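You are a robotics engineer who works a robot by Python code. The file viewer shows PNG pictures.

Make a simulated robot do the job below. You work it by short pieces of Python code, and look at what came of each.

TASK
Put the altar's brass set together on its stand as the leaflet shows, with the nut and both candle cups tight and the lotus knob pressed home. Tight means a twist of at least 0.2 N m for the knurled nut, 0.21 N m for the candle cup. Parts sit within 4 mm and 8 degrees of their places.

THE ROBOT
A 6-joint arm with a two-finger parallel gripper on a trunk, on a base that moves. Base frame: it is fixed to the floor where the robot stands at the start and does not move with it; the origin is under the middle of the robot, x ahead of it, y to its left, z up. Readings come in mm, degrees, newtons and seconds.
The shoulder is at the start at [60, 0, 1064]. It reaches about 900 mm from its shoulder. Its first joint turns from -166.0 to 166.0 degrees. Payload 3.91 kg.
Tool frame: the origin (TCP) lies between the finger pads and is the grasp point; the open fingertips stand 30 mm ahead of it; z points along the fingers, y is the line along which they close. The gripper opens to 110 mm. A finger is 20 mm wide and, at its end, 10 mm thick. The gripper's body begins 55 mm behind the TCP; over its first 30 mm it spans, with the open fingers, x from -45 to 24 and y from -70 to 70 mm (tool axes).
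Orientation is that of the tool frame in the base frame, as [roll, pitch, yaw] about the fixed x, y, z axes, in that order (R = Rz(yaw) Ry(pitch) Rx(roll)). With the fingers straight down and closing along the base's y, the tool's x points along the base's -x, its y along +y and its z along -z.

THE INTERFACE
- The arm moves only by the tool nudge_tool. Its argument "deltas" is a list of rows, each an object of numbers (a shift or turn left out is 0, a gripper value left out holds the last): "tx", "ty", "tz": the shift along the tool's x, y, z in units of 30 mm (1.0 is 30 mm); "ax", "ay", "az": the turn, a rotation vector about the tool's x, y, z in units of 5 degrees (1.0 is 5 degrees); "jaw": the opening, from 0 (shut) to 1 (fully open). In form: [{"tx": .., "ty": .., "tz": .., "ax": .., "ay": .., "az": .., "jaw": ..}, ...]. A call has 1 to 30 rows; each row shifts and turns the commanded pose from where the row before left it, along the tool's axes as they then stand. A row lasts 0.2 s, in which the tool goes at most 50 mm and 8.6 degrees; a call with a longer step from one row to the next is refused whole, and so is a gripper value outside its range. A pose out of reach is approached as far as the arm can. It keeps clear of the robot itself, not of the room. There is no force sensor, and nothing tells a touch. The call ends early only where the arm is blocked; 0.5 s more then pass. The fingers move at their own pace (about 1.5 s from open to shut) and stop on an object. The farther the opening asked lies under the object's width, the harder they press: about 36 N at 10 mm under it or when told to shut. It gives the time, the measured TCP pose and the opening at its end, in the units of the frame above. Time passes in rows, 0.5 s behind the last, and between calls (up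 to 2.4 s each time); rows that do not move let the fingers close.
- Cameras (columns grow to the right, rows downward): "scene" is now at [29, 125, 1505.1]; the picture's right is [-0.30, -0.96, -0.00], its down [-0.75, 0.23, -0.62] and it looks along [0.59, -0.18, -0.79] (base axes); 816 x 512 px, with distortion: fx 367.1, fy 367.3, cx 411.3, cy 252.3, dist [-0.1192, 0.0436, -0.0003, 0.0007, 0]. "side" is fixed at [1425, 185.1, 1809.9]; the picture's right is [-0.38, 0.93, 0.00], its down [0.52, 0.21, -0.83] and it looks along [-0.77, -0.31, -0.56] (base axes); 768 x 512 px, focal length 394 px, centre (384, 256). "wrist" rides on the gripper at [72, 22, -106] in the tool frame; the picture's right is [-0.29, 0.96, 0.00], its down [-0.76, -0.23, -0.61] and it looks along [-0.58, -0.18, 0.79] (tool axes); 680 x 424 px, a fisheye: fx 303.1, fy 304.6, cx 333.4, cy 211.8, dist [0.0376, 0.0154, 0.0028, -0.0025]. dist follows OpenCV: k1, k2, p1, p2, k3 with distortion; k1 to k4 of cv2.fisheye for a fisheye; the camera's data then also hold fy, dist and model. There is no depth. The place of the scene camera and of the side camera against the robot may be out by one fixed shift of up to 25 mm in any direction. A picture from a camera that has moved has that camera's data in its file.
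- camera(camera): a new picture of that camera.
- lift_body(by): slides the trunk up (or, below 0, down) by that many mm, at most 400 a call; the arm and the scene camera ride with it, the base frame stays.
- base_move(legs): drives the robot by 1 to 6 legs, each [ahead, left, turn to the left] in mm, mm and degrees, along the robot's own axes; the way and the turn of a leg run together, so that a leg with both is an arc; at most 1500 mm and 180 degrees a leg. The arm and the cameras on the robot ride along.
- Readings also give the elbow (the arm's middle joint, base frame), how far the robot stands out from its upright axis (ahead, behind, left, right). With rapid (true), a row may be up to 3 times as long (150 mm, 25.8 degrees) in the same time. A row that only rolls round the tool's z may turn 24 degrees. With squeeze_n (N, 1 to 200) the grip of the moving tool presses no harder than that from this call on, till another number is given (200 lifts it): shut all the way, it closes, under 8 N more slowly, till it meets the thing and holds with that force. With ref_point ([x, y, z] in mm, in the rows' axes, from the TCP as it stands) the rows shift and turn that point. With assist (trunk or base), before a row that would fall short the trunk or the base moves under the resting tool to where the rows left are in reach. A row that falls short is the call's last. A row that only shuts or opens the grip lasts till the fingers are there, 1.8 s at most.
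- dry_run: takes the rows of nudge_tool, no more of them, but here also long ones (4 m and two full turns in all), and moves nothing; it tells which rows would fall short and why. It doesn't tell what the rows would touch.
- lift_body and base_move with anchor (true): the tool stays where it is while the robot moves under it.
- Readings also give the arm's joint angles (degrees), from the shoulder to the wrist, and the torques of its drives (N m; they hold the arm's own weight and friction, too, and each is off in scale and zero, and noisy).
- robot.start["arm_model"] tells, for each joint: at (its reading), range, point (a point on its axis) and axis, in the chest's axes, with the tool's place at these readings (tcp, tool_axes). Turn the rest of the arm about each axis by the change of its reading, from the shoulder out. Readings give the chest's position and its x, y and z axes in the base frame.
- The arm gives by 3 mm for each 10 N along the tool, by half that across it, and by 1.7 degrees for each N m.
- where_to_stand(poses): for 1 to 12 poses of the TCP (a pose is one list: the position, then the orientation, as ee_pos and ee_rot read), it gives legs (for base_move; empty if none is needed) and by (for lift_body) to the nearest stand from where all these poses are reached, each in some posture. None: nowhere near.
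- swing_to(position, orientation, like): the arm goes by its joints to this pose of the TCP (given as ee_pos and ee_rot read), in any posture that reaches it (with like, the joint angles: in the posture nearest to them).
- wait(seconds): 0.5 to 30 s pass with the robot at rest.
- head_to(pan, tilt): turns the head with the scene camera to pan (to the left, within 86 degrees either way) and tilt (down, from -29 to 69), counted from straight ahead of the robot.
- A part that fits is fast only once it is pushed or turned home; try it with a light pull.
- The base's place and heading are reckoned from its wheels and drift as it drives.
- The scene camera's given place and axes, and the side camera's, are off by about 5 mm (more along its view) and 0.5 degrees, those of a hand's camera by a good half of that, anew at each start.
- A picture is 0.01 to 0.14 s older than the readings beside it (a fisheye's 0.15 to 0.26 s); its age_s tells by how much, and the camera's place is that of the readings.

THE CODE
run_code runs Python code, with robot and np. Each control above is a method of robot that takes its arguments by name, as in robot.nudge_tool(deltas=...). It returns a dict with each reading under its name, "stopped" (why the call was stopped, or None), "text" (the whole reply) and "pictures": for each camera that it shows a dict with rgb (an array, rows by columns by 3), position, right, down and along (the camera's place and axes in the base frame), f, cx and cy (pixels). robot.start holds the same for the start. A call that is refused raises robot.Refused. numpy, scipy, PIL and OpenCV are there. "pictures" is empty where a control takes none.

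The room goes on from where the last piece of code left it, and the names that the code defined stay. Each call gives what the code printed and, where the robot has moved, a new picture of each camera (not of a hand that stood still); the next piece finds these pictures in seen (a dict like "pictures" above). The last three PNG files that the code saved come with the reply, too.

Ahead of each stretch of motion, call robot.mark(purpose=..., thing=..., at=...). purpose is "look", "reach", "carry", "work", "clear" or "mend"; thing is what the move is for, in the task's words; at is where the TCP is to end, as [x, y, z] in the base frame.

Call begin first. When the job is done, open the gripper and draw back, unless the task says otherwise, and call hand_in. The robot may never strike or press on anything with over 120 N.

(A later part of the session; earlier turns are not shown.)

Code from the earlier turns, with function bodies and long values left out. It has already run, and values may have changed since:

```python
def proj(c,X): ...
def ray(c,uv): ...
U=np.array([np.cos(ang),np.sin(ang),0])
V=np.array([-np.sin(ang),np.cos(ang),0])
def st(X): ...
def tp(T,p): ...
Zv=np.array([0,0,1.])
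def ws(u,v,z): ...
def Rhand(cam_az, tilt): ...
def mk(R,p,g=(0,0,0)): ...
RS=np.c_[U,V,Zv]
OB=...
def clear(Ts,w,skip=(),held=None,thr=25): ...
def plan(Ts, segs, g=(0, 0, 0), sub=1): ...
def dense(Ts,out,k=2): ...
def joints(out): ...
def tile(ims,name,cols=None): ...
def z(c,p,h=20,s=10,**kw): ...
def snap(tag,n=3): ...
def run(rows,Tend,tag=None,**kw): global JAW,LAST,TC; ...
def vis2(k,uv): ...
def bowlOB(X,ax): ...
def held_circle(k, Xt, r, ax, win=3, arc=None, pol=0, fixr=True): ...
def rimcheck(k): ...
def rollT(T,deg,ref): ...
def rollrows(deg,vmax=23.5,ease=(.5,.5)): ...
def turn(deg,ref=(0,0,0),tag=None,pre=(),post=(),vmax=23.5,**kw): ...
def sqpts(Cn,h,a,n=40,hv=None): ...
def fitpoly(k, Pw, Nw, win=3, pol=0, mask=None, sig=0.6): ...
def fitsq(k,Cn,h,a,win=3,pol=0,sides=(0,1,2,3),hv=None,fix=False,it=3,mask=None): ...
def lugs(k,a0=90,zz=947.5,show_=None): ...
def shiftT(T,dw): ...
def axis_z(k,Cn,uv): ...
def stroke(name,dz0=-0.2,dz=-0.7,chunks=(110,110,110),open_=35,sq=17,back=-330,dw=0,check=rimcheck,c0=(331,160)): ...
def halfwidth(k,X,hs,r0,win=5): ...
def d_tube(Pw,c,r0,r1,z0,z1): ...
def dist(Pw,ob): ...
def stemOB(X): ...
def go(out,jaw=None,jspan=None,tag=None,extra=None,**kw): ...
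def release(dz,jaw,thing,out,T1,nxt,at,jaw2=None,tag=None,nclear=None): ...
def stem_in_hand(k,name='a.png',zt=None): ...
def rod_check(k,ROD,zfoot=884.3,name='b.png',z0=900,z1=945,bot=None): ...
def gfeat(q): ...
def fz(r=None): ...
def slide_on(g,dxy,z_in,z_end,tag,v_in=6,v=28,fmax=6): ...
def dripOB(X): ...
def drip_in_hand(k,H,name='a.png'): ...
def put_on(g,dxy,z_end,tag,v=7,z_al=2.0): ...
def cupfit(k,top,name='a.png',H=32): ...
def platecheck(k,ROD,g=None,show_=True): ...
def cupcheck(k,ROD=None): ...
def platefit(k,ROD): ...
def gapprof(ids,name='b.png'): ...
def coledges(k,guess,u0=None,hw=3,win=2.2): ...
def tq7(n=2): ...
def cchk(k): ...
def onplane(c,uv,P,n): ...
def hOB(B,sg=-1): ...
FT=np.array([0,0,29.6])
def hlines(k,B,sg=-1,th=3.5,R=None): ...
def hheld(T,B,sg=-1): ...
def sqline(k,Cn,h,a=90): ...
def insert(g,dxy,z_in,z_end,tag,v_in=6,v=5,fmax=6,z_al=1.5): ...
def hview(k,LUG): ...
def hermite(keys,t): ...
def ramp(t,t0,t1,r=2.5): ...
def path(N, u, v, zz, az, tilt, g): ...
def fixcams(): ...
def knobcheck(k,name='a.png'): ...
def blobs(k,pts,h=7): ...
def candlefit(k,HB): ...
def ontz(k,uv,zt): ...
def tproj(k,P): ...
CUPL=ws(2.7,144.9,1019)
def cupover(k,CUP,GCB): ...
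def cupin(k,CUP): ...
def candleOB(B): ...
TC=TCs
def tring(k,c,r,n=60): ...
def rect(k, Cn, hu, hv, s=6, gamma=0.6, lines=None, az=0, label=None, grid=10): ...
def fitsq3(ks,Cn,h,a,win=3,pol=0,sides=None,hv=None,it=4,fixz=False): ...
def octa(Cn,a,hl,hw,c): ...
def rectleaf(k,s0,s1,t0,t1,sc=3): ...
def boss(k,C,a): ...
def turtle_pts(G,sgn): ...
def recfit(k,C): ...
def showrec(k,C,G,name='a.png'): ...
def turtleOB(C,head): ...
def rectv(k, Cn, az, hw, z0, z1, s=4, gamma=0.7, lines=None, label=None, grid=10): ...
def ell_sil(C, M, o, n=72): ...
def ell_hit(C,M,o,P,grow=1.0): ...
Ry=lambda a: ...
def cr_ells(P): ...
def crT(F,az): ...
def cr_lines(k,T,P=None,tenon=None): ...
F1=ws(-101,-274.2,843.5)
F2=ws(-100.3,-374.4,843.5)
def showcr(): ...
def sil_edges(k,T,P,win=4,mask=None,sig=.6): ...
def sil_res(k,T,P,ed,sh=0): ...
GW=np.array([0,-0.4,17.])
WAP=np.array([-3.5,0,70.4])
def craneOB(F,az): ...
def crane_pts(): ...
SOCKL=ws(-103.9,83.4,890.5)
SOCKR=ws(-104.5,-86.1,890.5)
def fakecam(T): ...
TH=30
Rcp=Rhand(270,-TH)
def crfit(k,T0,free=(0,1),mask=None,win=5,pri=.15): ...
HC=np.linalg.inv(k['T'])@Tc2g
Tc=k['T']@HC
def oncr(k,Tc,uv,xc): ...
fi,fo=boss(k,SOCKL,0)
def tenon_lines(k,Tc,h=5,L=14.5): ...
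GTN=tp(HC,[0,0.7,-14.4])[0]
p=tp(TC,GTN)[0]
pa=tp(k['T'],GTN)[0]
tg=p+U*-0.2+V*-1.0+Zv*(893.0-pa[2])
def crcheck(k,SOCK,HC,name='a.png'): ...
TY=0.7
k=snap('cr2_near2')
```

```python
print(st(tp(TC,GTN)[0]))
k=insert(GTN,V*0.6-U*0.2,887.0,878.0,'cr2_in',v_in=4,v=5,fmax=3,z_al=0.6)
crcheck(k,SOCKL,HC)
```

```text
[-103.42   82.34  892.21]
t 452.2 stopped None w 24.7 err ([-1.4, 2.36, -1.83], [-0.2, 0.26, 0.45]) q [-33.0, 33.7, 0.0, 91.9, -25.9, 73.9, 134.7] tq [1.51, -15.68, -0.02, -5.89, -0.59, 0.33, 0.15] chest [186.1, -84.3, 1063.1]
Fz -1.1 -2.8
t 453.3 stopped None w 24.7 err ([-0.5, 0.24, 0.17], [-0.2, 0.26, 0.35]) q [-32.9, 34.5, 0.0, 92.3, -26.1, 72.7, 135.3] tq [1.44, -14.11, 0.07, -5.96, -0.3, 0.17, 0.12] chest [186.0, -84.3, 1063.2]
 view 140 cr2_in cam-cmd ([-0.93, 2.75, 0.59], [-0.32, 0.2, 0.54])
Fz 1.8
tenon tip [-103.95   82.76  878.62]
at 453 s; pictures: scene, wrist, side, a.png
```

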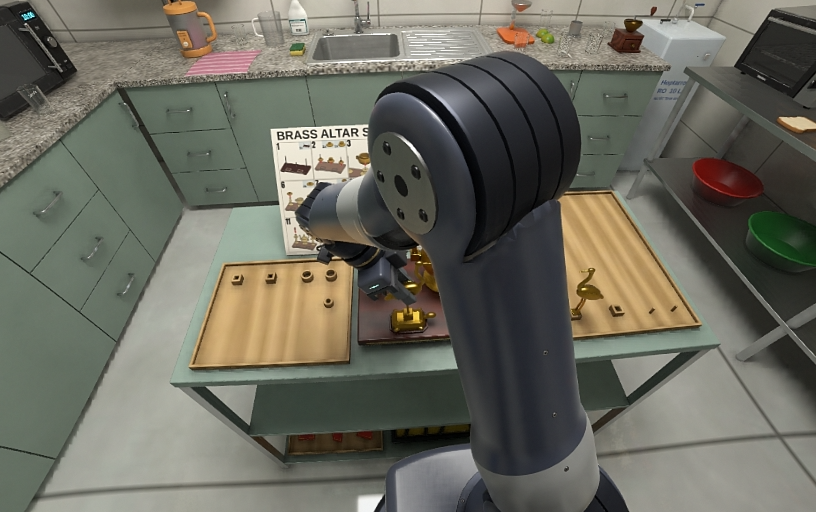

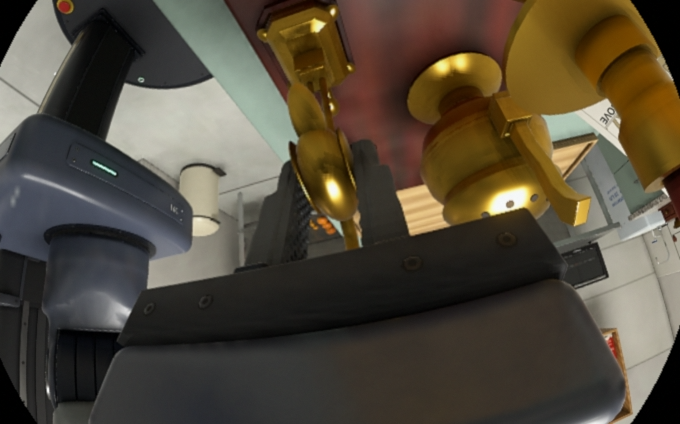

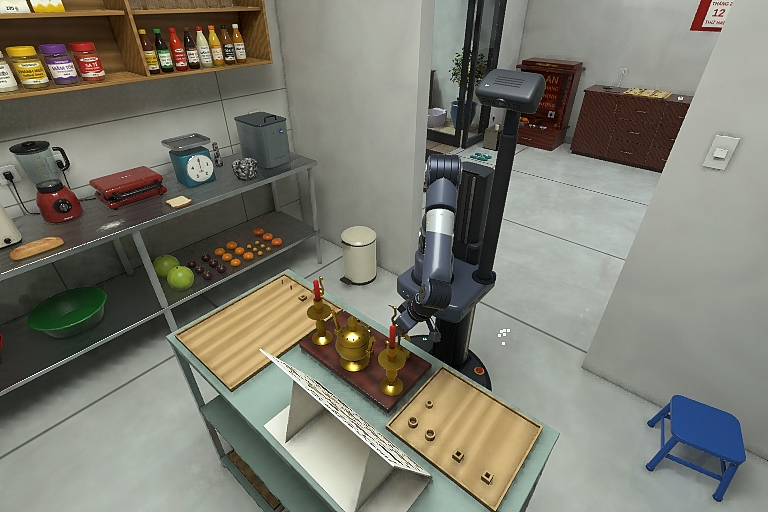

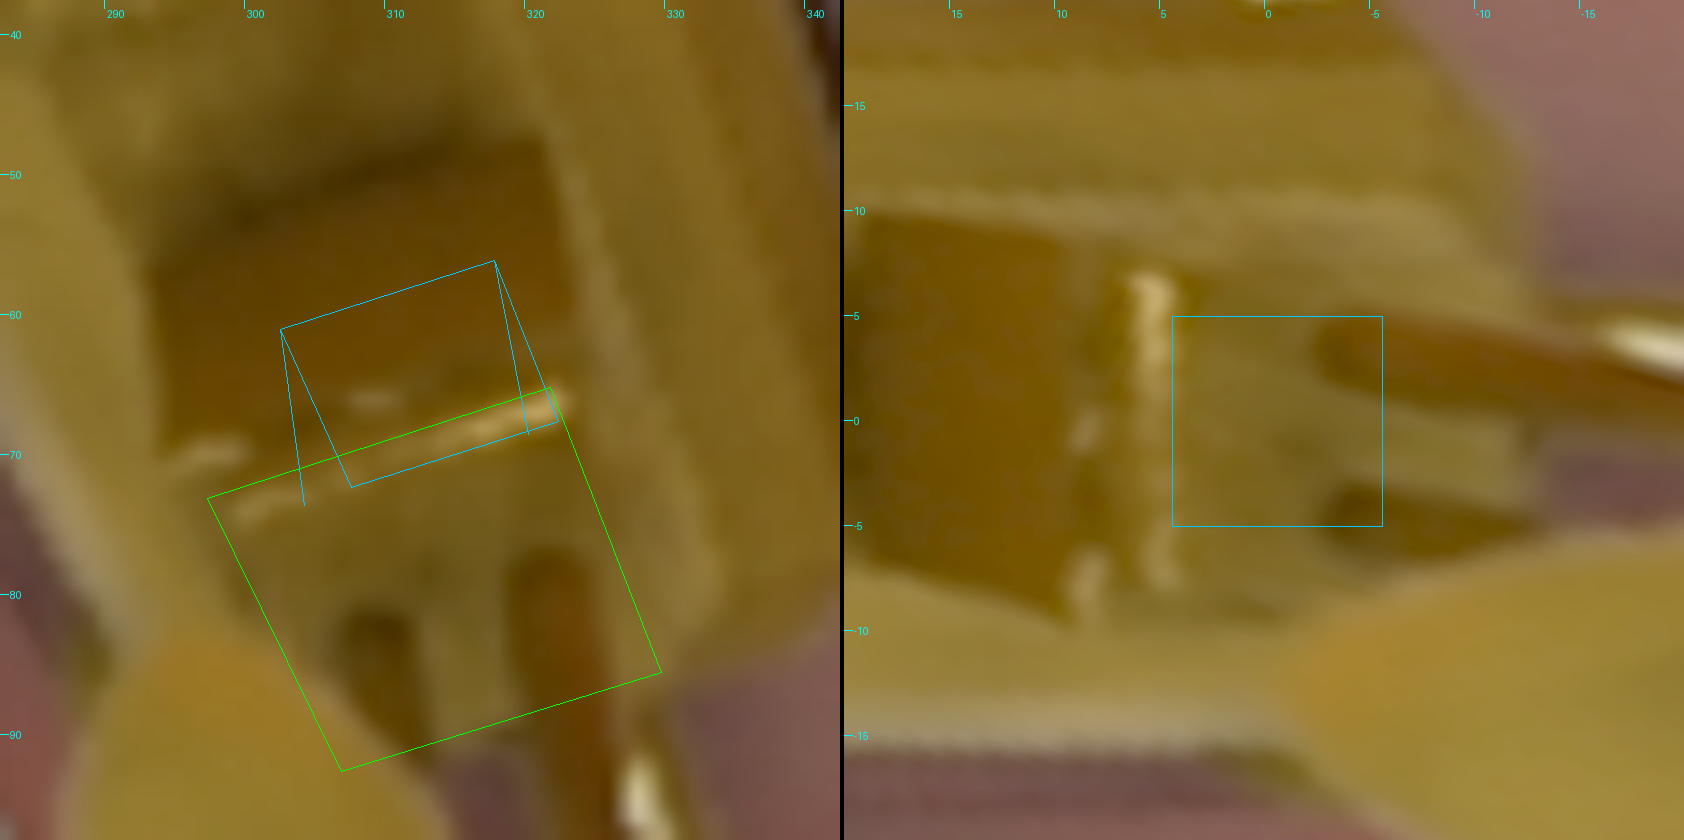

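```python
Tcl=k['T']@HC; OB['craneL']=craneOB(Tcl[:3,3],270); print(st(Tcl[:3,3]))
F1e=F1+(F2*0+ws(-101,-374.6,843.5)-F2)
Tg1=mk(Rcp,tp(crT(F1e,90),WAP)[0],GW); Tpre=mk(Rcp,tp(crT(F1e,90),WAP)[0],GW+[0,0,26])
pe=st(tp(Tpre,FT)[0]); s0=st(tp(TC,FT)[0]); print(s0,pe)
N=30; t=np.arange(1,N+1)
zz=s0[2]+ramp(t,0,6.5,2)*(1028-s0[2])+ramp(t,23,30,2.2)*(pe[2]-1028)
uu=s0[0]+ramp(t,3,9,2.5)*(-168-s0[0])+ramp(t,14,24,3)*(pe[0]+168)
vv=s0[1]+ramp(t,0,4.5,2)*27+ramp(t,5.5,25,4)*(-312-s0[1]-27)+ramp(t,25,30,2.2)*(pe[1]+312)
az=89.7+ramp(t,2.4,27,2.0)*(269.7-89.7)
tl=-TH+17*(ramp(t,4,13,2.5)-ramp(t,15,25,2.5))
out=path(N,uu,vv,zz,az,tl,FT)
print(np.c_[uu,vv,zz,az,tl].round(0)); print(joints(out)); print(clear(dense(TC,out,3),42,thr=45))
print(clear(dense(TC,out,3)[12:],42,thr=45))
```

```text
[-104.58   82.88  893.02]
[-103.96   77.75  952.2 ] [-102.1 -284.6  925.5]
max step 30.4 mm 8.4 deg
[[-104.   80.  956.   90.  -30.]
 [-104.   89.  969.   90.  -30.]
 [-104.   99.  986.   90.  -30.]
 [-108.  104. 1003.   95.  -30.]
 [-119.  105. 1019.  102.  -29.]
 [-136.  104. 1027.  110.  -28.]
 [-153.   97. 1028.  118.  -25.]
 [-164.   84. 1028.  126.  -23.]
 [-168.   64. 1028.  134.  -20.]
 [-168.   38. 1028.  142.  -18.]
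 [-168.   11. 1028.  150.  -15.]
 [-168.  -16. 1028.  158.  -14.]
 [-168.  -43. 1028.  166.  -13.]
 [-168.  -70. 1028.  174.  -13.]
 [-166.  -97. 1028.  182.  -13.]
 [-162. -124. 1028.  190.  -13.]
 [-154. -151. 1028.  198.  -15.]
 [-144. -178. 1028.  206.  -17.]
 [-135. -204. 1028.  214.  -19.]
 [-126. -231. 1028.  222.  -22.]
 [-116. -258. 1028.  230.  -24.]
 [-108. -282. 1028.  238.  -26.]
 [-104. -299. 1028.  246.  -28.]
 [-102. -309. 1023.  254.  -30.]
 [-102. -312. 1009.  262.  -30.]
 [-102. -310.  987.  268.  -30.]
 [-102. -303.  966.  270.  -30.]
 [-102. -293.  945.  270.  -30.]
 [-102. -287.  930.  270.  -30.]
 [-102. -285.  926.  270.  -30.]]
('qmin', array([ -40.03,   -2.28,    0.  ,   68.9 ,  -27.13,   51.99, -142.41]), 'qmax', array([ 49.2 ,  46.97,   0.  , 117.29,  25.96,  89.89, 135.19]), 'end', array([  45.21,   46.97,    0.  ,   75.42,   21.25,   80.4 , -142.41]), 'step', array([ 8.24,  5.59,  0.  ,  7.2 ,  5.2 ,  6.37, 18.65]))
{('fing', 'dripL'): (43.1, 5), ('fing', 'craneL'): (6.8, 0), ('body', 'rodL'): (38.0, 0), ('body', 'dripL'): (39.6, 0), ('body', 'cupL'): (22.7, 0), ('body', 'hL'): (44.9, 0), ('body', 'candleL'): (28.5, 0), ('body', 'craneL'): (16.2, 0), ('fing', 'crane1'): (9.5, 89), ('body', 'crane1'): (41.7, 89)}
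{('fing', 'craneL'): (30.3, 15), ('body', 'candleL'): (40.7, 0), ('fing', 'crane1'): (9.5, 77), ('body', 'crane1'): (41.7, 77)}
at 453 s; pictures: none, as the robot has not moved
```

```python
robot.mark(purpose='clear',thing='crane',at=out[3][:3,3].tolist())
run([{'jaw':42/110}],TC,squeeze_n=200)
robot.mark(purpose='reach',thing='crane',at=Tg1[:3,3].tolist())
go(out,extra=[]); k=snap('cr1_pre')
Tc1=crfit(k,crT(F1e,90),(0,1))
tile([z(k,(331,120),90,5,gamma=.8,lines=cr_lines(k,Tc1))],'a.png')
```

```text
t 453.9 stopped None w 41.5 err ([-0.22, 0.33, -0.93], [-0.2, 0.35, 0.4]) q [-32.8, 34.7, 0.0, 92.2, -26.0, 72.7, 135.2] tq [0.32, -15.25, -0.03, -5.1, -0.28, 0.27, 0.15] chest [186.1, -84.3, 1063.2]
t 461.0 stopped None w 41.5 err ([0.02, 1.55, 0.06], [0.1, -0.09, 0.15]) q [44.9, 46.6, 0.0, 75.9, 21.2, 80.2, -142.3] tq [0.36, -18.53, 0.24, -5.37, 0.57, 0.36, 0.17] chest [186.7, -85.2, 1063.2]
 view 141 cr1_pre cam-cmd ([1.12, 2.23, 1.35], [0.04, -0.04, 0.17])
crfit [0.74 0.25 0.   0.   0.   0.  ] mad 0.97 n 144 foot [-102.  -273.7  843.5] apex in tool [ 0.16  0.44 43.77]
at 461 s; pictures: scene, wrist, side, a.png
```

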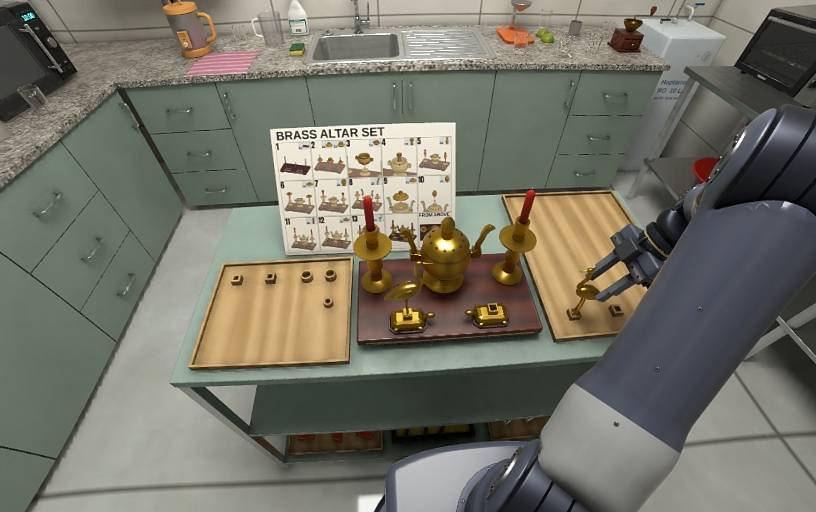

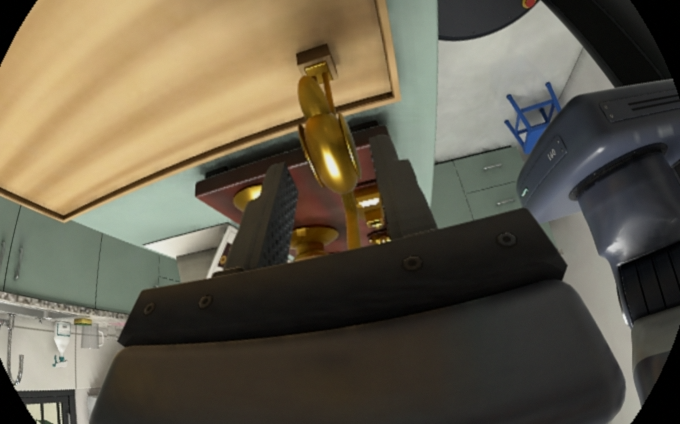

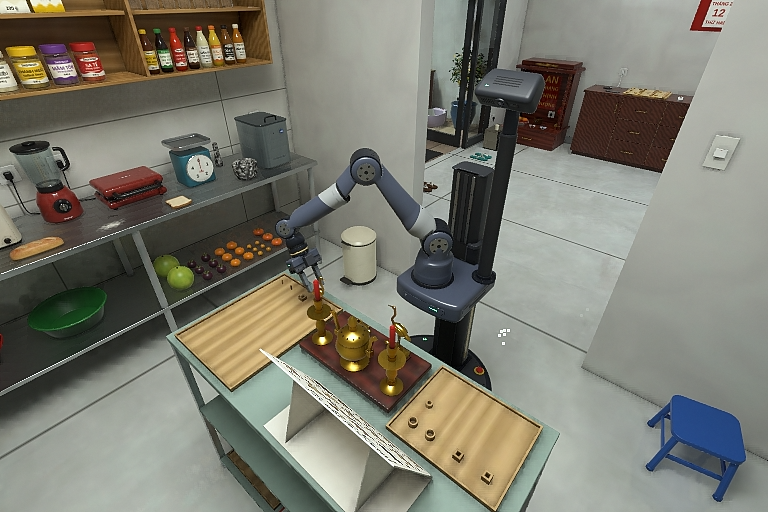

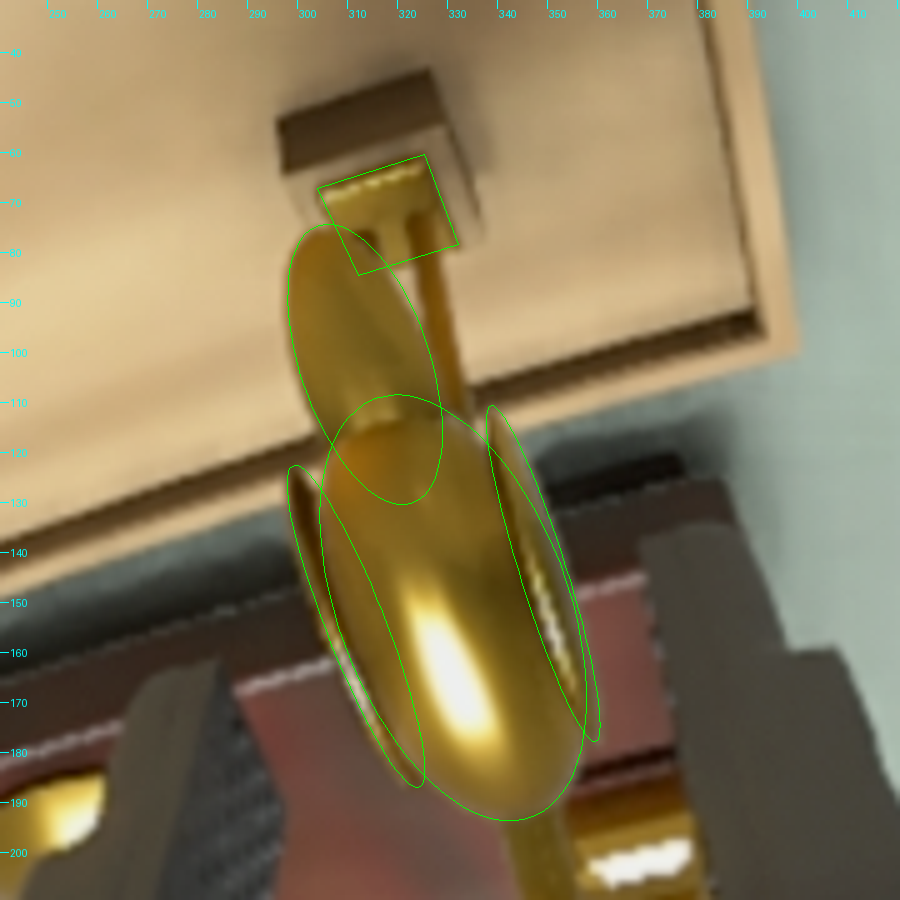

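```python
off=k['T'][:3,3]-TC[:3,3]
tg=tp(Tc1,WAP)[0]+U*0.15-V*1.0-0.7*off
Rg=Rhand(269.8,-TH)
robot.mark(purpose='reach',thing='crane',at=mk(Rg,tg,GW)[:3,3].tolist())
k=go(plan(TC,[(tg,Rg,11,0)],GW),tag='cr1_grip',extra=[{},{'jaw':0},{}],squeeze_n=36)
print(fz())
Tc1g=crfit(k,Tc1,(0,1),mask=lambda p:p[:,1]<138)
HC1=np.linalg.inv(k['T'])@Tc1g; GF1=HC1[:3,3].copy(); print(GF1)
tile([z(k,(331,130),90,5,gamma=.8,lines=cr_lines(k,Tc1g)),z(k,(325,80),30,15,gamma=.8,lines=cr_lines(k,Tc1g)[-1:])],'a.png')
```

```text
t 463.2 stopped None w 24.8 err ([0.88, 0.83, 0.48], [0.1, -0.0, 0.1]) q [44.0, 47.9, 0.0, 78.4, 21.9, 76.4, -143.1] tq [0.73, -19.45, -0.11, -5.62, 0.65, 0.61, 0.1] chest [186.7, -85.3, 1063.1]
 view 142 cr1_grip cam-cmd ([1.46, 1.38, 1.43], [0.08, 0.04, 0.05])
-2.4
crfit [ 0.11 -0.46  0.    0.    0.    0.  ] mad 0.77 n 53 foot [-101.5 -273.6  843.5] apex in tool [-0.96 -0.28 17.95]
[31.31 -0.3  80.62]
at 463 s; pictures: scene, wrist, side, a.png
```

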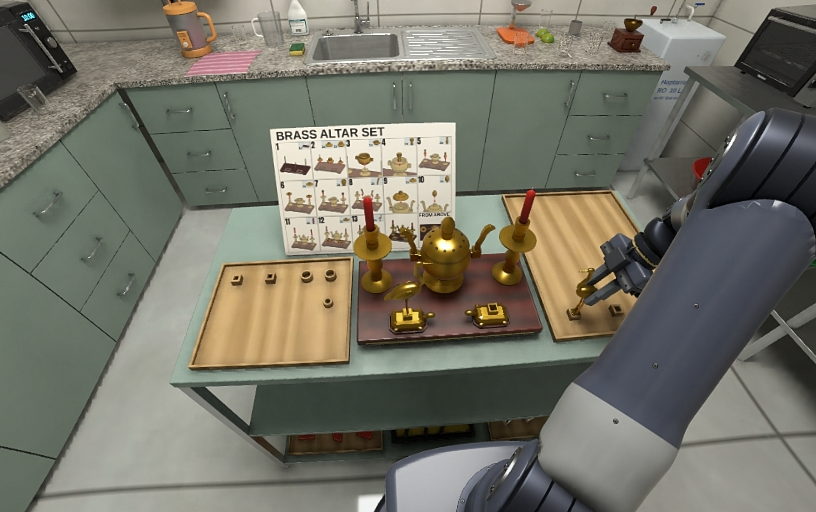

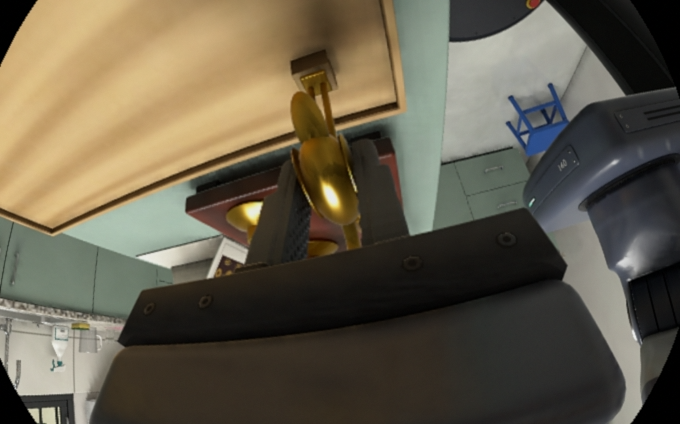

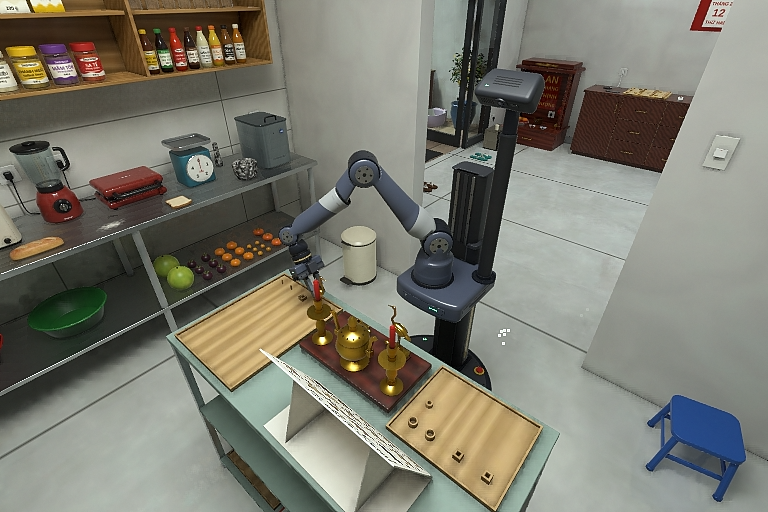

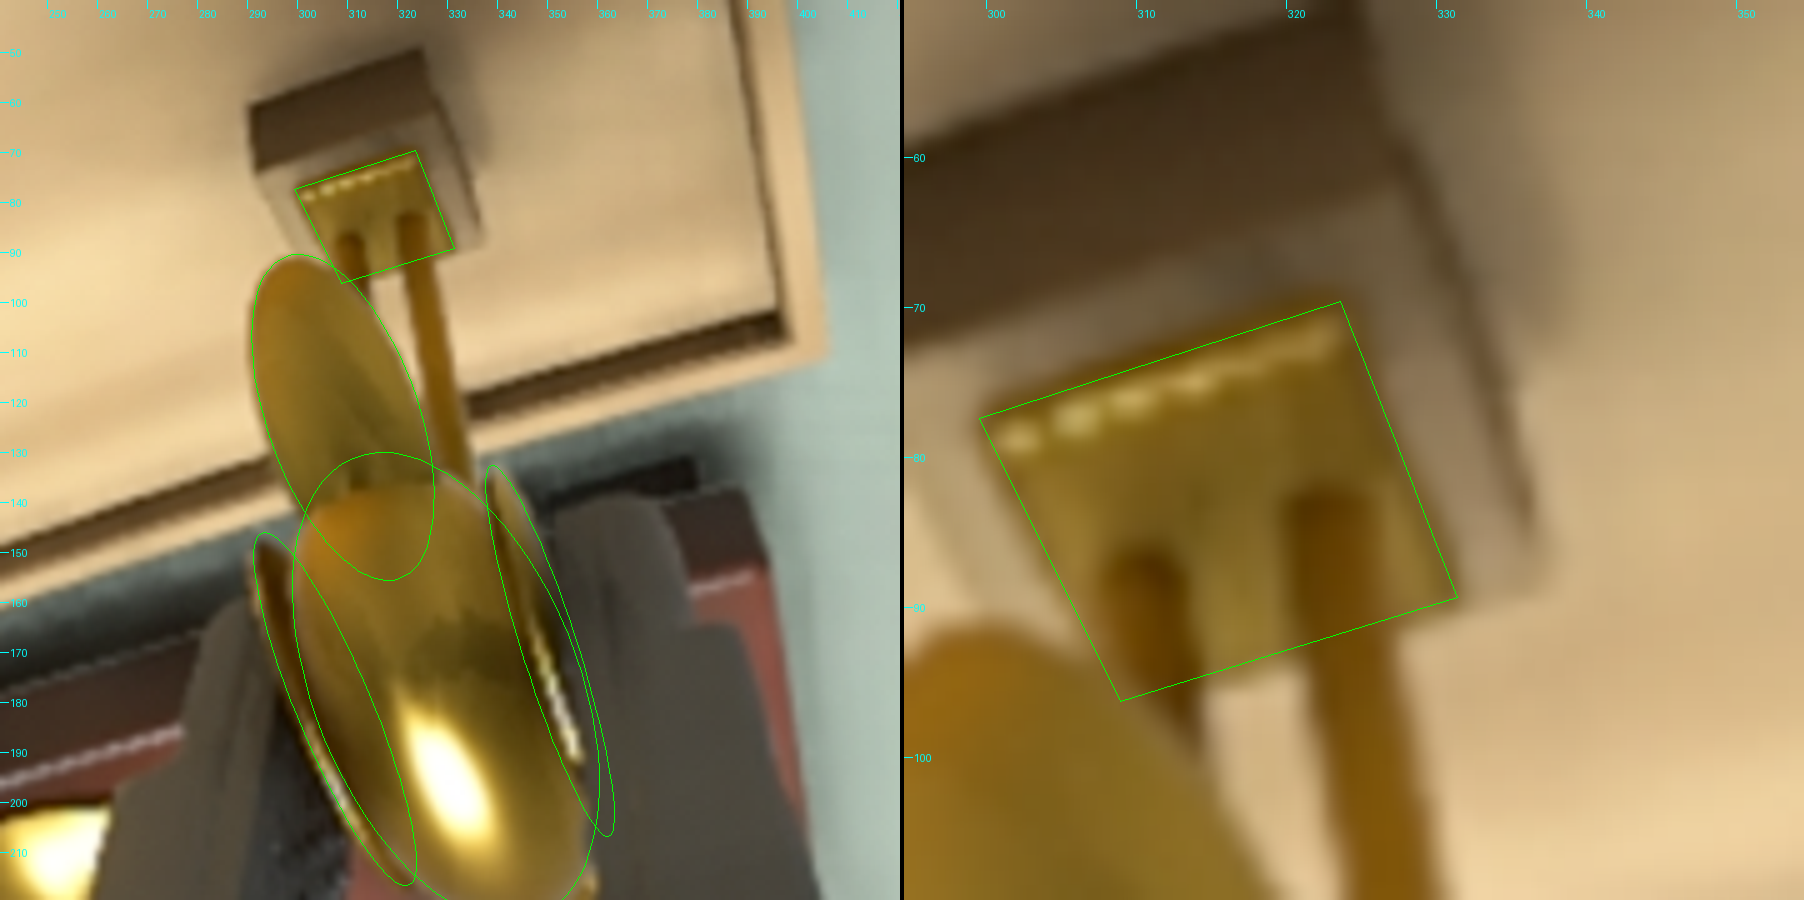

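```python
OB.pop('crane1')
p0=tp(TC,GF1)[0]
out=plan(TC,[(p0*[1,1,0]+Zv*926,None,16,0),(ws(-107,-86.5,926),Rhand(269.8,-TH),32,4.2),(ws(-105.0,-86.5,911),None,8,2.0)],GF1)
print(len(out)); print(np.array([st(tp(T,GF1)[0]) for T in out]).round(0))
cl=clear(dense(TC,out,3),25,held=tp(HC1,crane_pts()),thr=45); print(cl)
assert min(v[0] for q,v in cl.items() if q[1] not in('table','tR'))>20 and cl[('held','tR')][0]>3.5
robot.mark(purpose='carry',thing='crane',at=mk(Rcp,SOCKR+Zv*2.5,GF1)[:3,3].tolist())
k=go(out,tag='cr1_over',extra=[{},{}]); print(fz())
TY=0.2; crcheck(k,SOCKR,HC1)
```

```text
14
[[-102. -274.  846.]
 [-102. -274.  855.]
 [-102. -274.  869.]
 [-102. -273.  885.]
 [-103. -262.  901.]
 [-103. -239.  915.]
 [-104. -208.  923.]
 [-105. -177.  926.]
 [-106. -145.  926.]
 [-106. -115.  926.]
 [-107.  -95.  924.]
 [-106.  -87.  919.]
 [-105.  -86.  913.]
 [-105.  -86.  911.]]
{('held', 'table'): (0.6, 0), ('body', 'candleR'): (31.0, 41), ('held', 'tR'): (4.5, 41), ('body', 'cupR'): (28.4, 41), ('held', 'stand'): (41.0, 41)}
t 466.5 stopped None w 24.8 err ([-0.32, 1.96, 0.33], [0.1, -0.09, 0.05]) q [24.1, 27.7, 0.0, 99.0, 29.4, 69.1, -128.2] tq [0.7, -13.65, -0.02, -5.99, 0.73, 0.42, 0.11] chest [186.8, -84.7, 1063.1]
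 view 143 cr1_over cam-cmd ([0.65, 2.68, 0.18], [0.07, -0.06, 0.03])
-2.4
tenon tip [-104.69  -85.74  897.14]
at 467 s; pictures: scene, wrist, side, a.png
```

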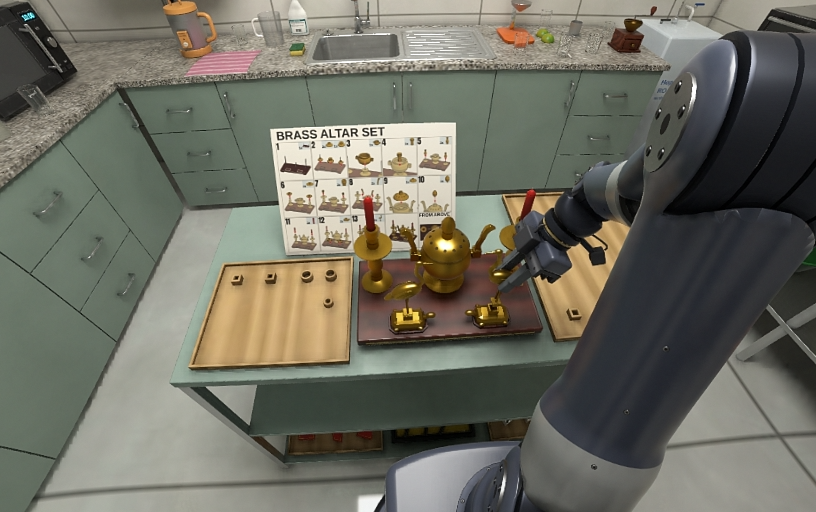

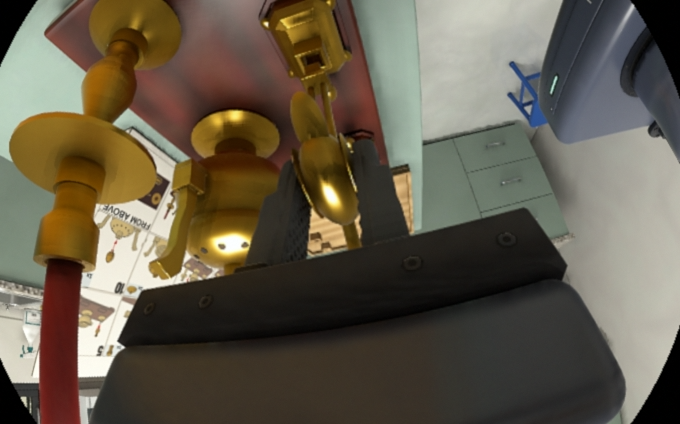

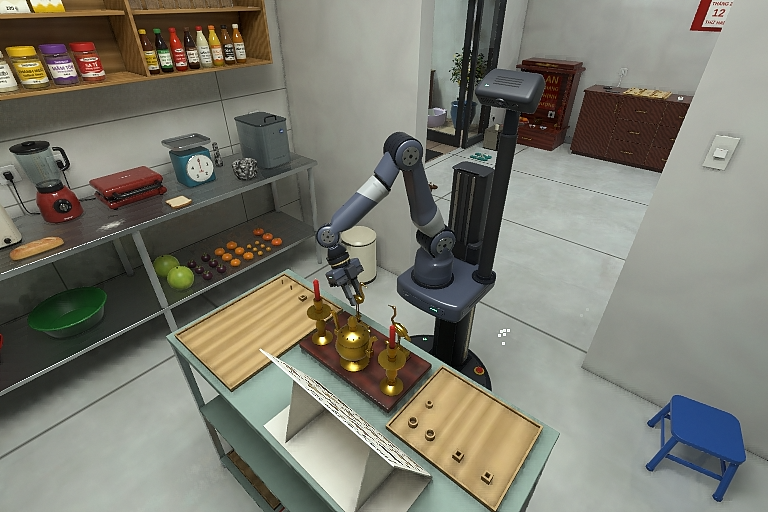

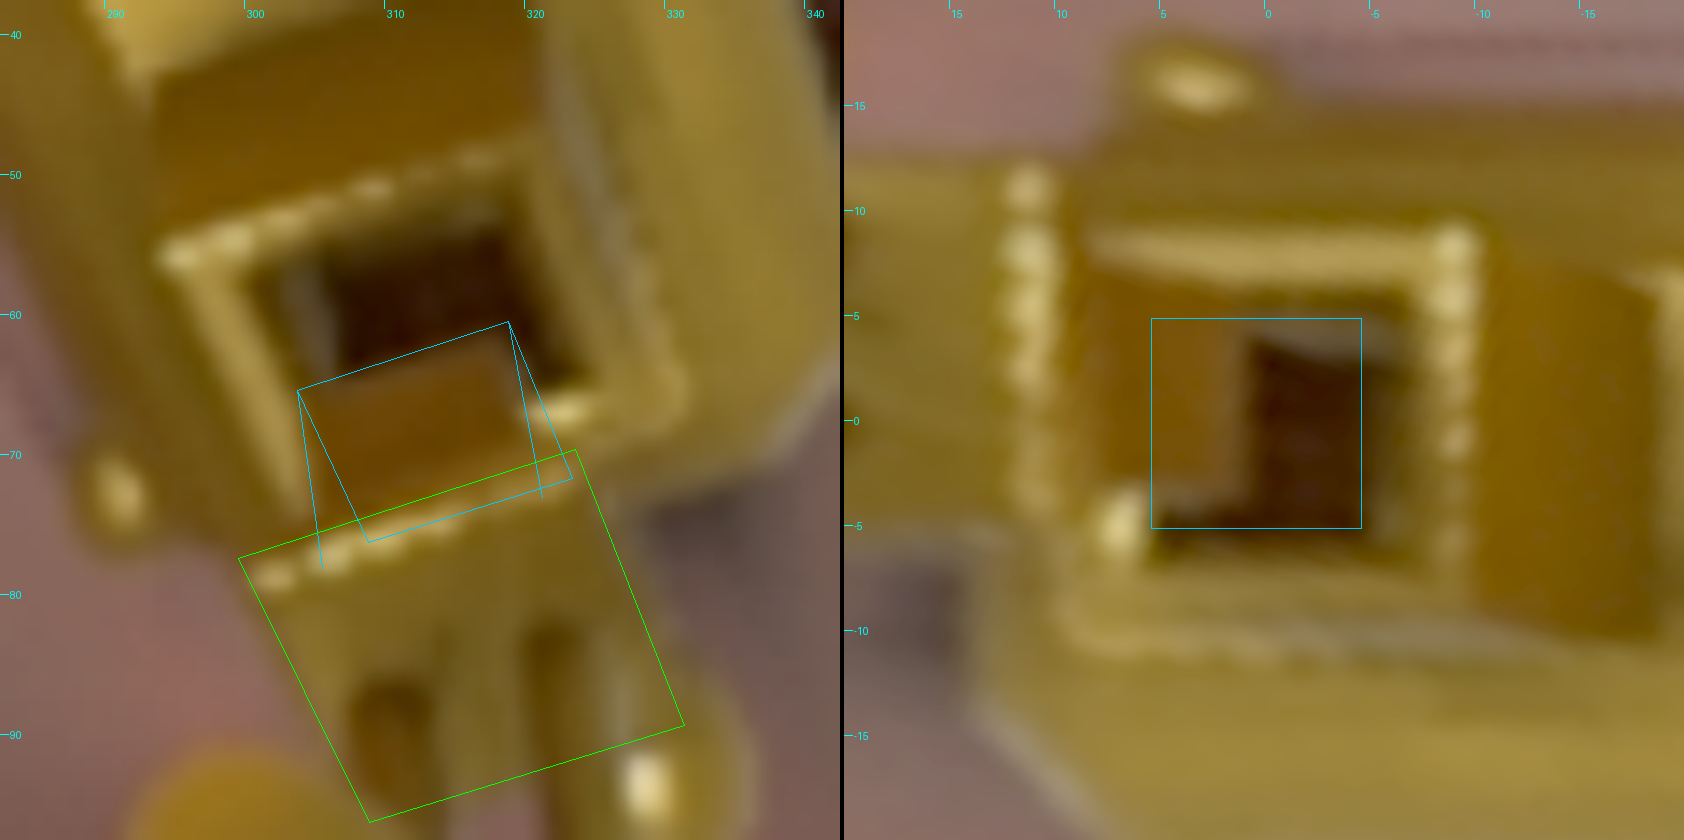

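```python
GTN1=tp(HC1,[0,0.2,-14.4])[0]; print(st(tp(TC,GTN1)[0]))
k=insert(GTN1,V*-1.4,887.3,877.8,'cr1_in',v_in=4,v=5,fmax=3.5,z_al=2.0)
crcheck(k,SOCKR,HC1)
```

```text
[-105.19  -86.52  896.6 ]
t 467.9 stopped None w 24.8 err ([-0.97, 1.46, 0.93], [0.1, -0.0, 0.1]) q [24.5, 28.9, 0.0, 99.4, 29.7, 67.9, -129.4] tq [0.68, -13.33, -0.02, -5.42, 0.43, 0.25, 0.16] chest [186.8, -84.7, 1063.2]
Fz -2.4 -0.9
t 469.0 stopped None w 24.8 err ([-1.53, 1.91, 1.23], [-0.0, -0.17, 0.1]) q [24.4, 29.9, 0.0, 99.9, 29.9, 66.5, -130.1] tq [1.02, -13.37, 0.02, -5.04, 0.71, 0.57, 0.11] chest [186.9, -84.8, 1063.1]
 view 144 cr1_in cam-cmd ([-0.34, 2.16, 1.01], [0.09, -0.0, 0.08])
Fz -0.6
tenon tip [-105.17  -87.33  878.72]
at 469 s; pictures: scene, wrist, side, a.png
```

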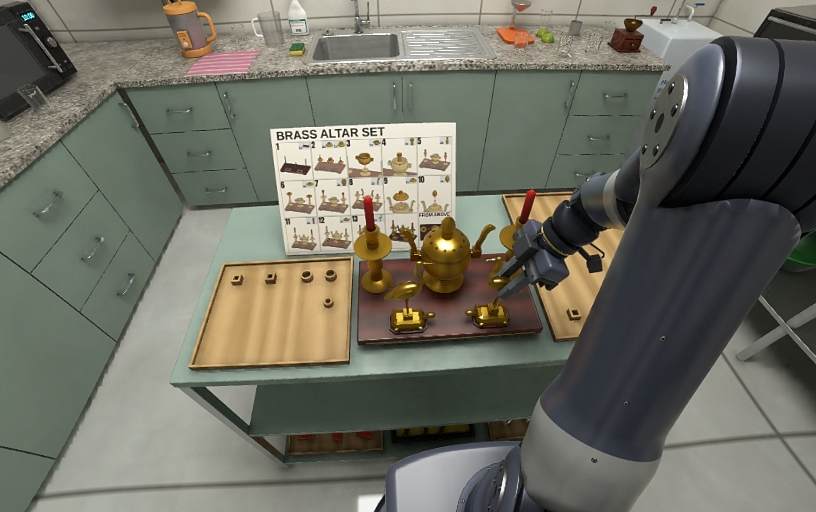

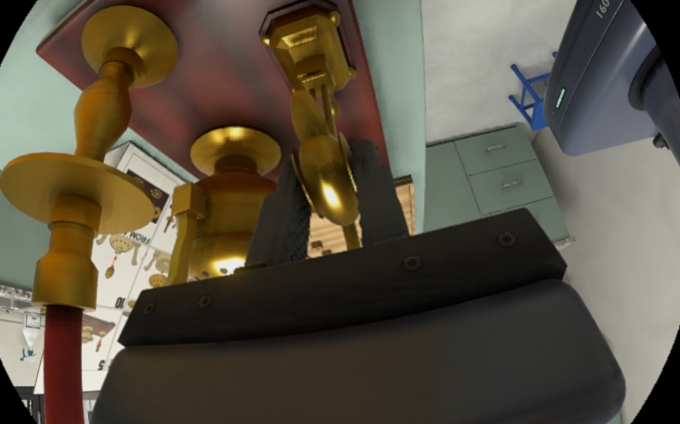

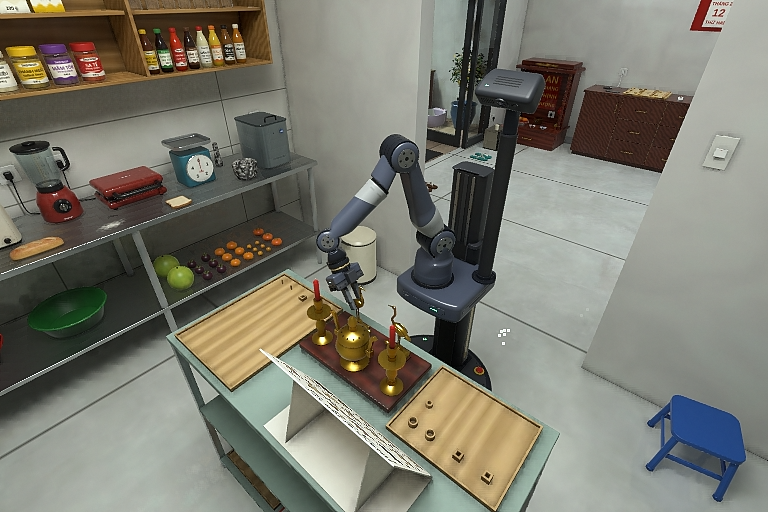

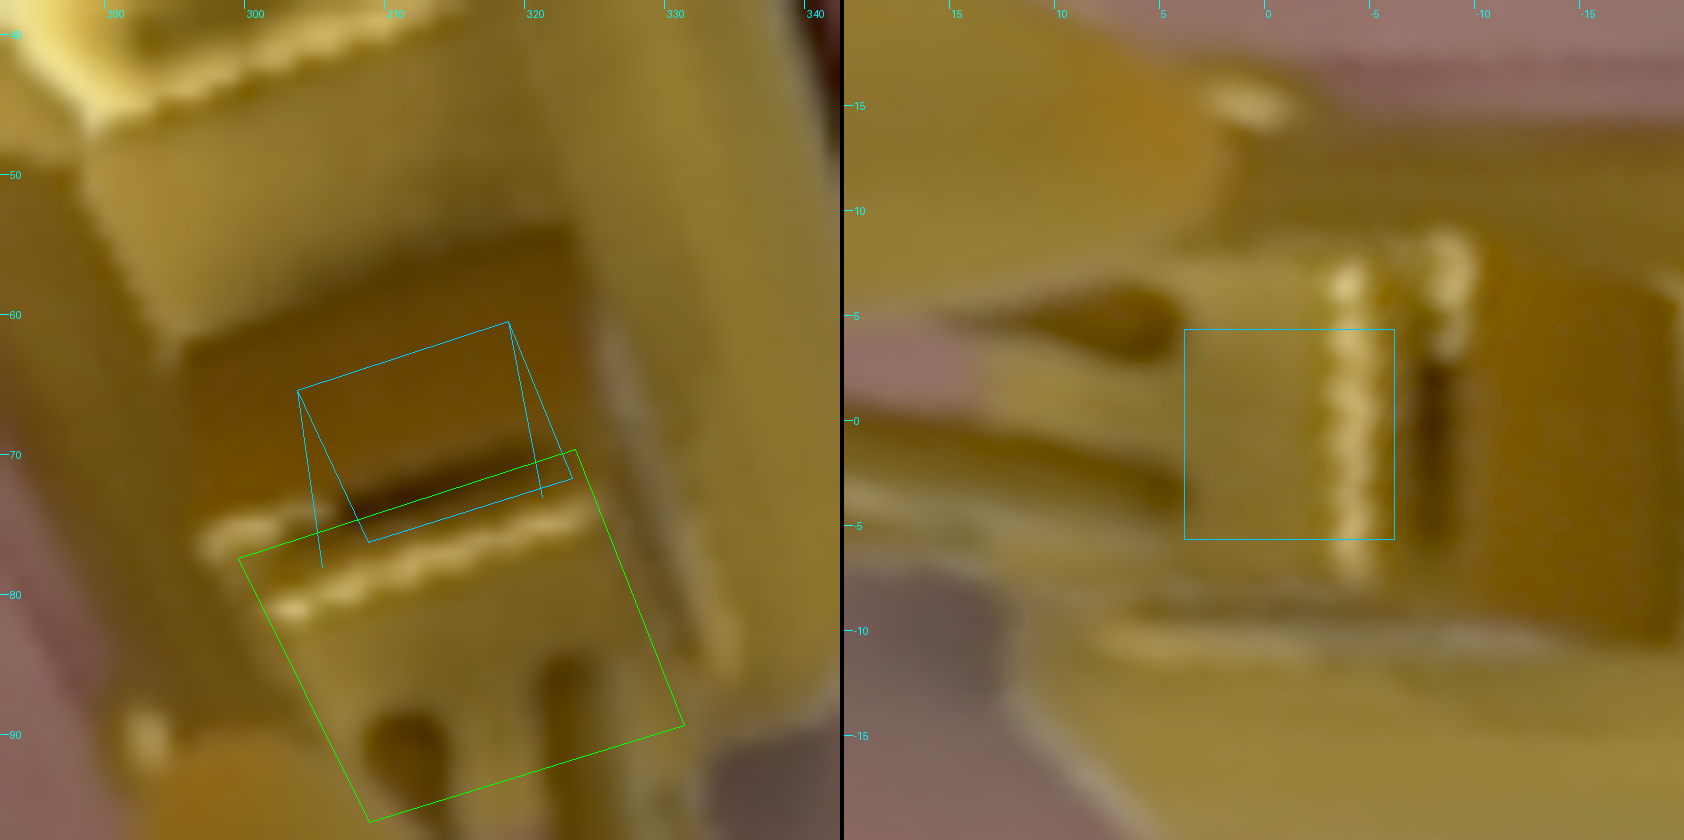

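```python
p=tp(TC,GTN1)[0]
k=go(plan(TC,[(p-Zv*1.5+V*0.4,None,3,0)],GTN1),tag='cr1_seat'); print(fz())
crcheck(k,SOCKR,HC1)
```

```text
t 469.7 stopped None w 24.8 err ([0.18, 1.75, 0.73], [0.0, 0.09, 0.15]) q [24.3, 30.2, 0.0, 99.8, 29.9, 66.3, -130.1] tq [0.47, -14.23, 0.06, -5.46, 0.78, 0.44, 0.13] chest [186.8, -84.8, 1063.1]
 view 145 cr1_seat cam-cmd ([0.11, 2.14, 1.48], [0.17, -0.03, 0.03])
-2.8
tenon tip [-104.88  -86.9   877.22]
at 470 s; pictures: scene, wrist, side, a.png
```

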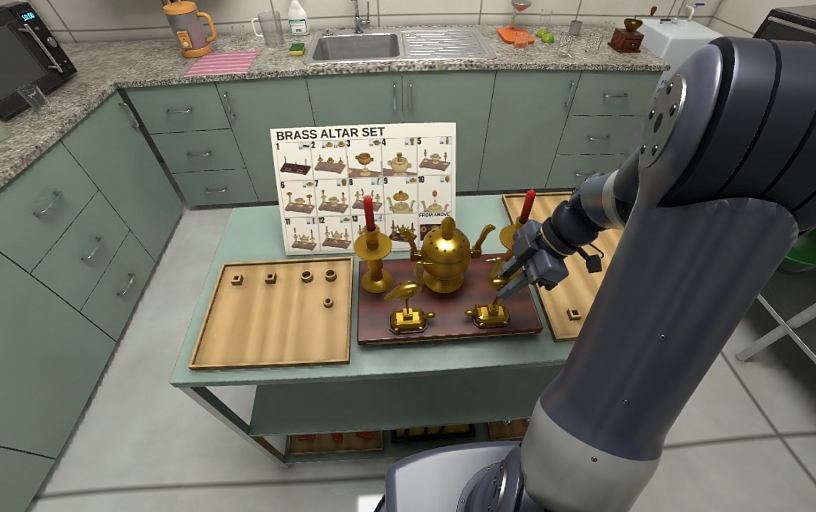

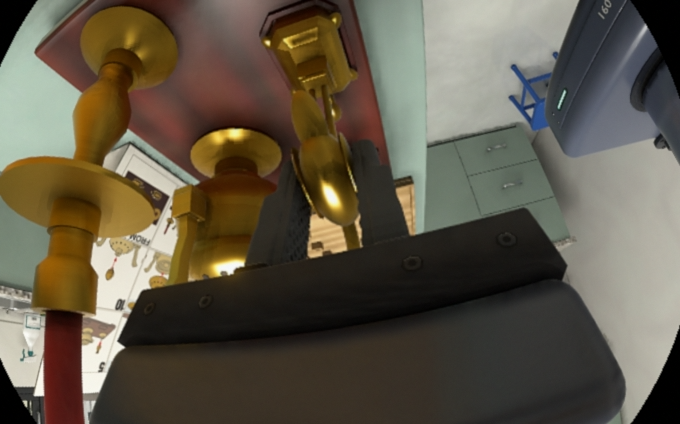

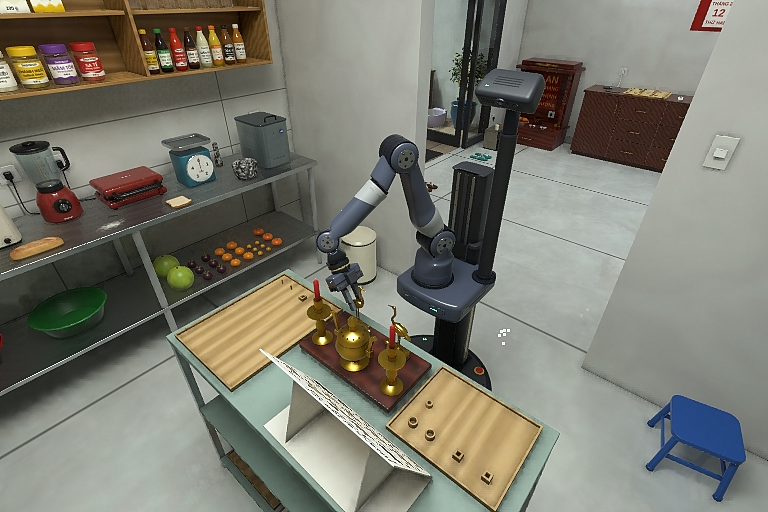

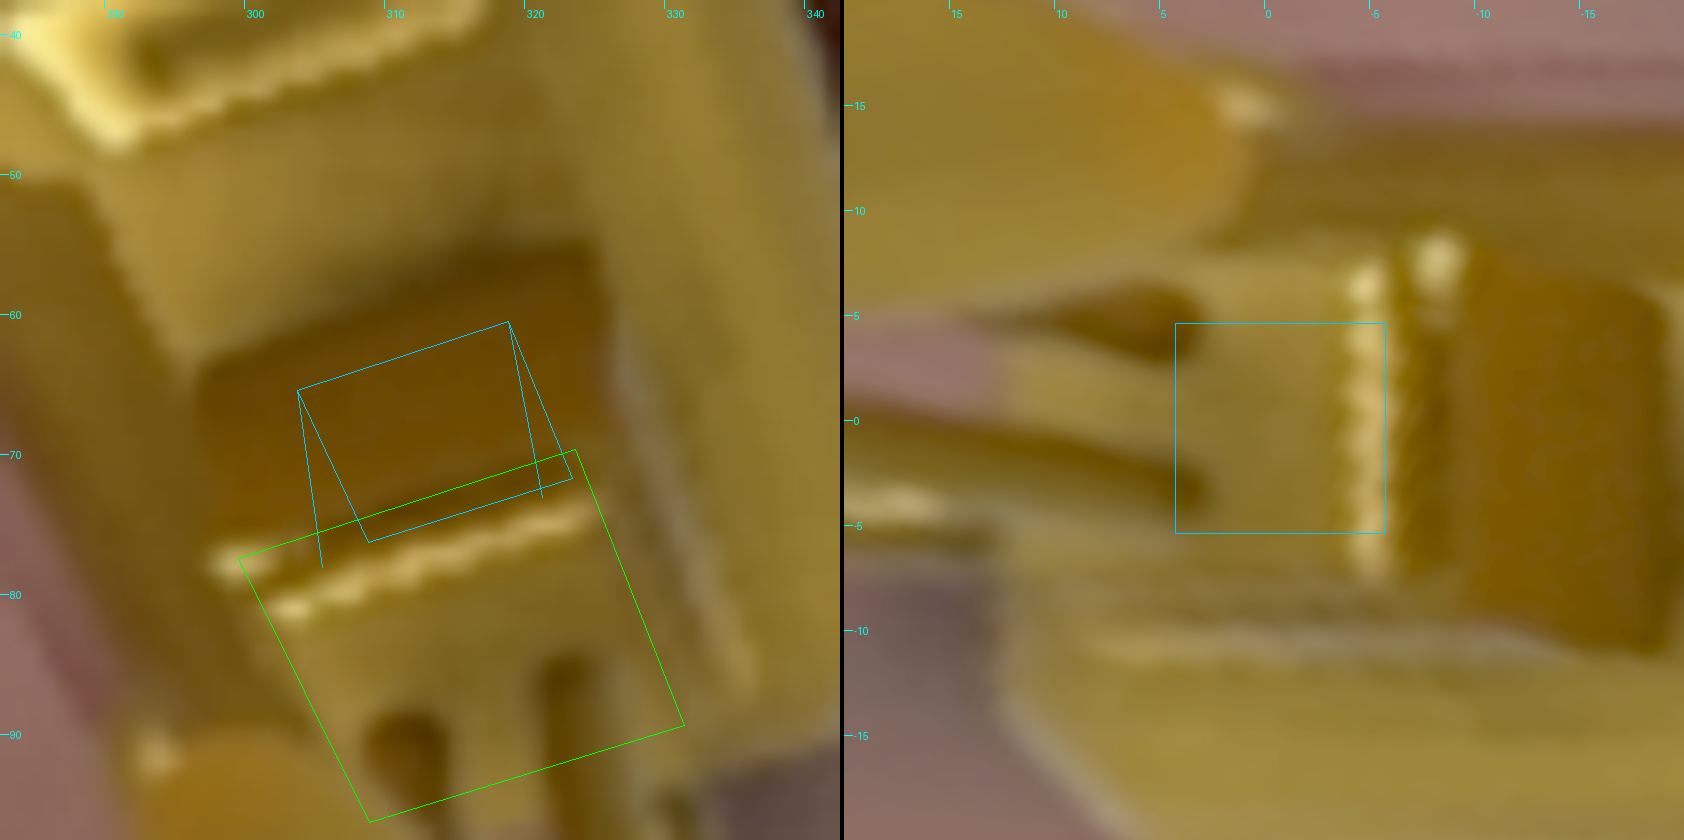

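```python
OB['craneR']=craneOB(ws(-104.8,-86,893),90)
T1=TC.copy(); T1[2,3]-=1.2
p0=tp(T1,FT)[0]; ax=T1[:3,2]
Rend=Rhand(235,-28); pend=ws(-190,-235,1050)
out=plan(T1,[(p0-ax*60,None,16,0),(pend,Rend,28,2.2)],FT)
print(len(out),joints(out)); print(clear(dense(T1,out,3),42,thr=45)); print(clear(out[-1],60,thr=150))
kk=fakecam(out[-1])
for nm,P in (('sockR',SOCKR),('sockL',SOCKL),('headR',SOCKR+V*20+Zv*145),('headL',SOCKL-V*20+Zv*145),('cupR',ws(3.5,-147,1019)),('candR',ws(3.5,-147,1099)),('knob',ws(3,-1,1030)),('cupL',CUPL)):
    uv=proj(kk,P)[0]; print(nm,uv.round(0),vis2(kk,uv))
```

```text
13 ('qmin', array([  24.9 ,   14.46,    0.  ,   95.42,   27.25,   66.67, -130.37]), 'qmax', array([  53.66,   30.13,    0.  ,   99.97,   29.78,   76.7 , -117.33]), 'end', array([  53.66,   14.46,    0.  ,   99.93,   27.3 ,   76.7 , -117.33]), 'step', array([4.29, 2.31, 0.  , 1.38, 0.69, 2.41, 1.92]))
{('fing', 'dripR'): (41.9, 1), ('fing', 'craneR'): (6.9, 1), ('body', 'rodR'): (39.5, 0), ('body', 'dripR'): (38.7, 0), ('body', 'cupR'): (25.4, 0), ('body', 'candleR'): (31.0, 0), ('body', 'craneR'): (18.3, 0)}
{}
sockR [362. 129.] True
sockL [434. 167.] True
headR [400. 240.] False
headL [455. 250.] False
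cupR [281. 251.] True
candR [287. 320.] False
knob [369. 268.] False
cupL [423. 266.] False
at 470 s; pictures: none, as the robot has not moved
```

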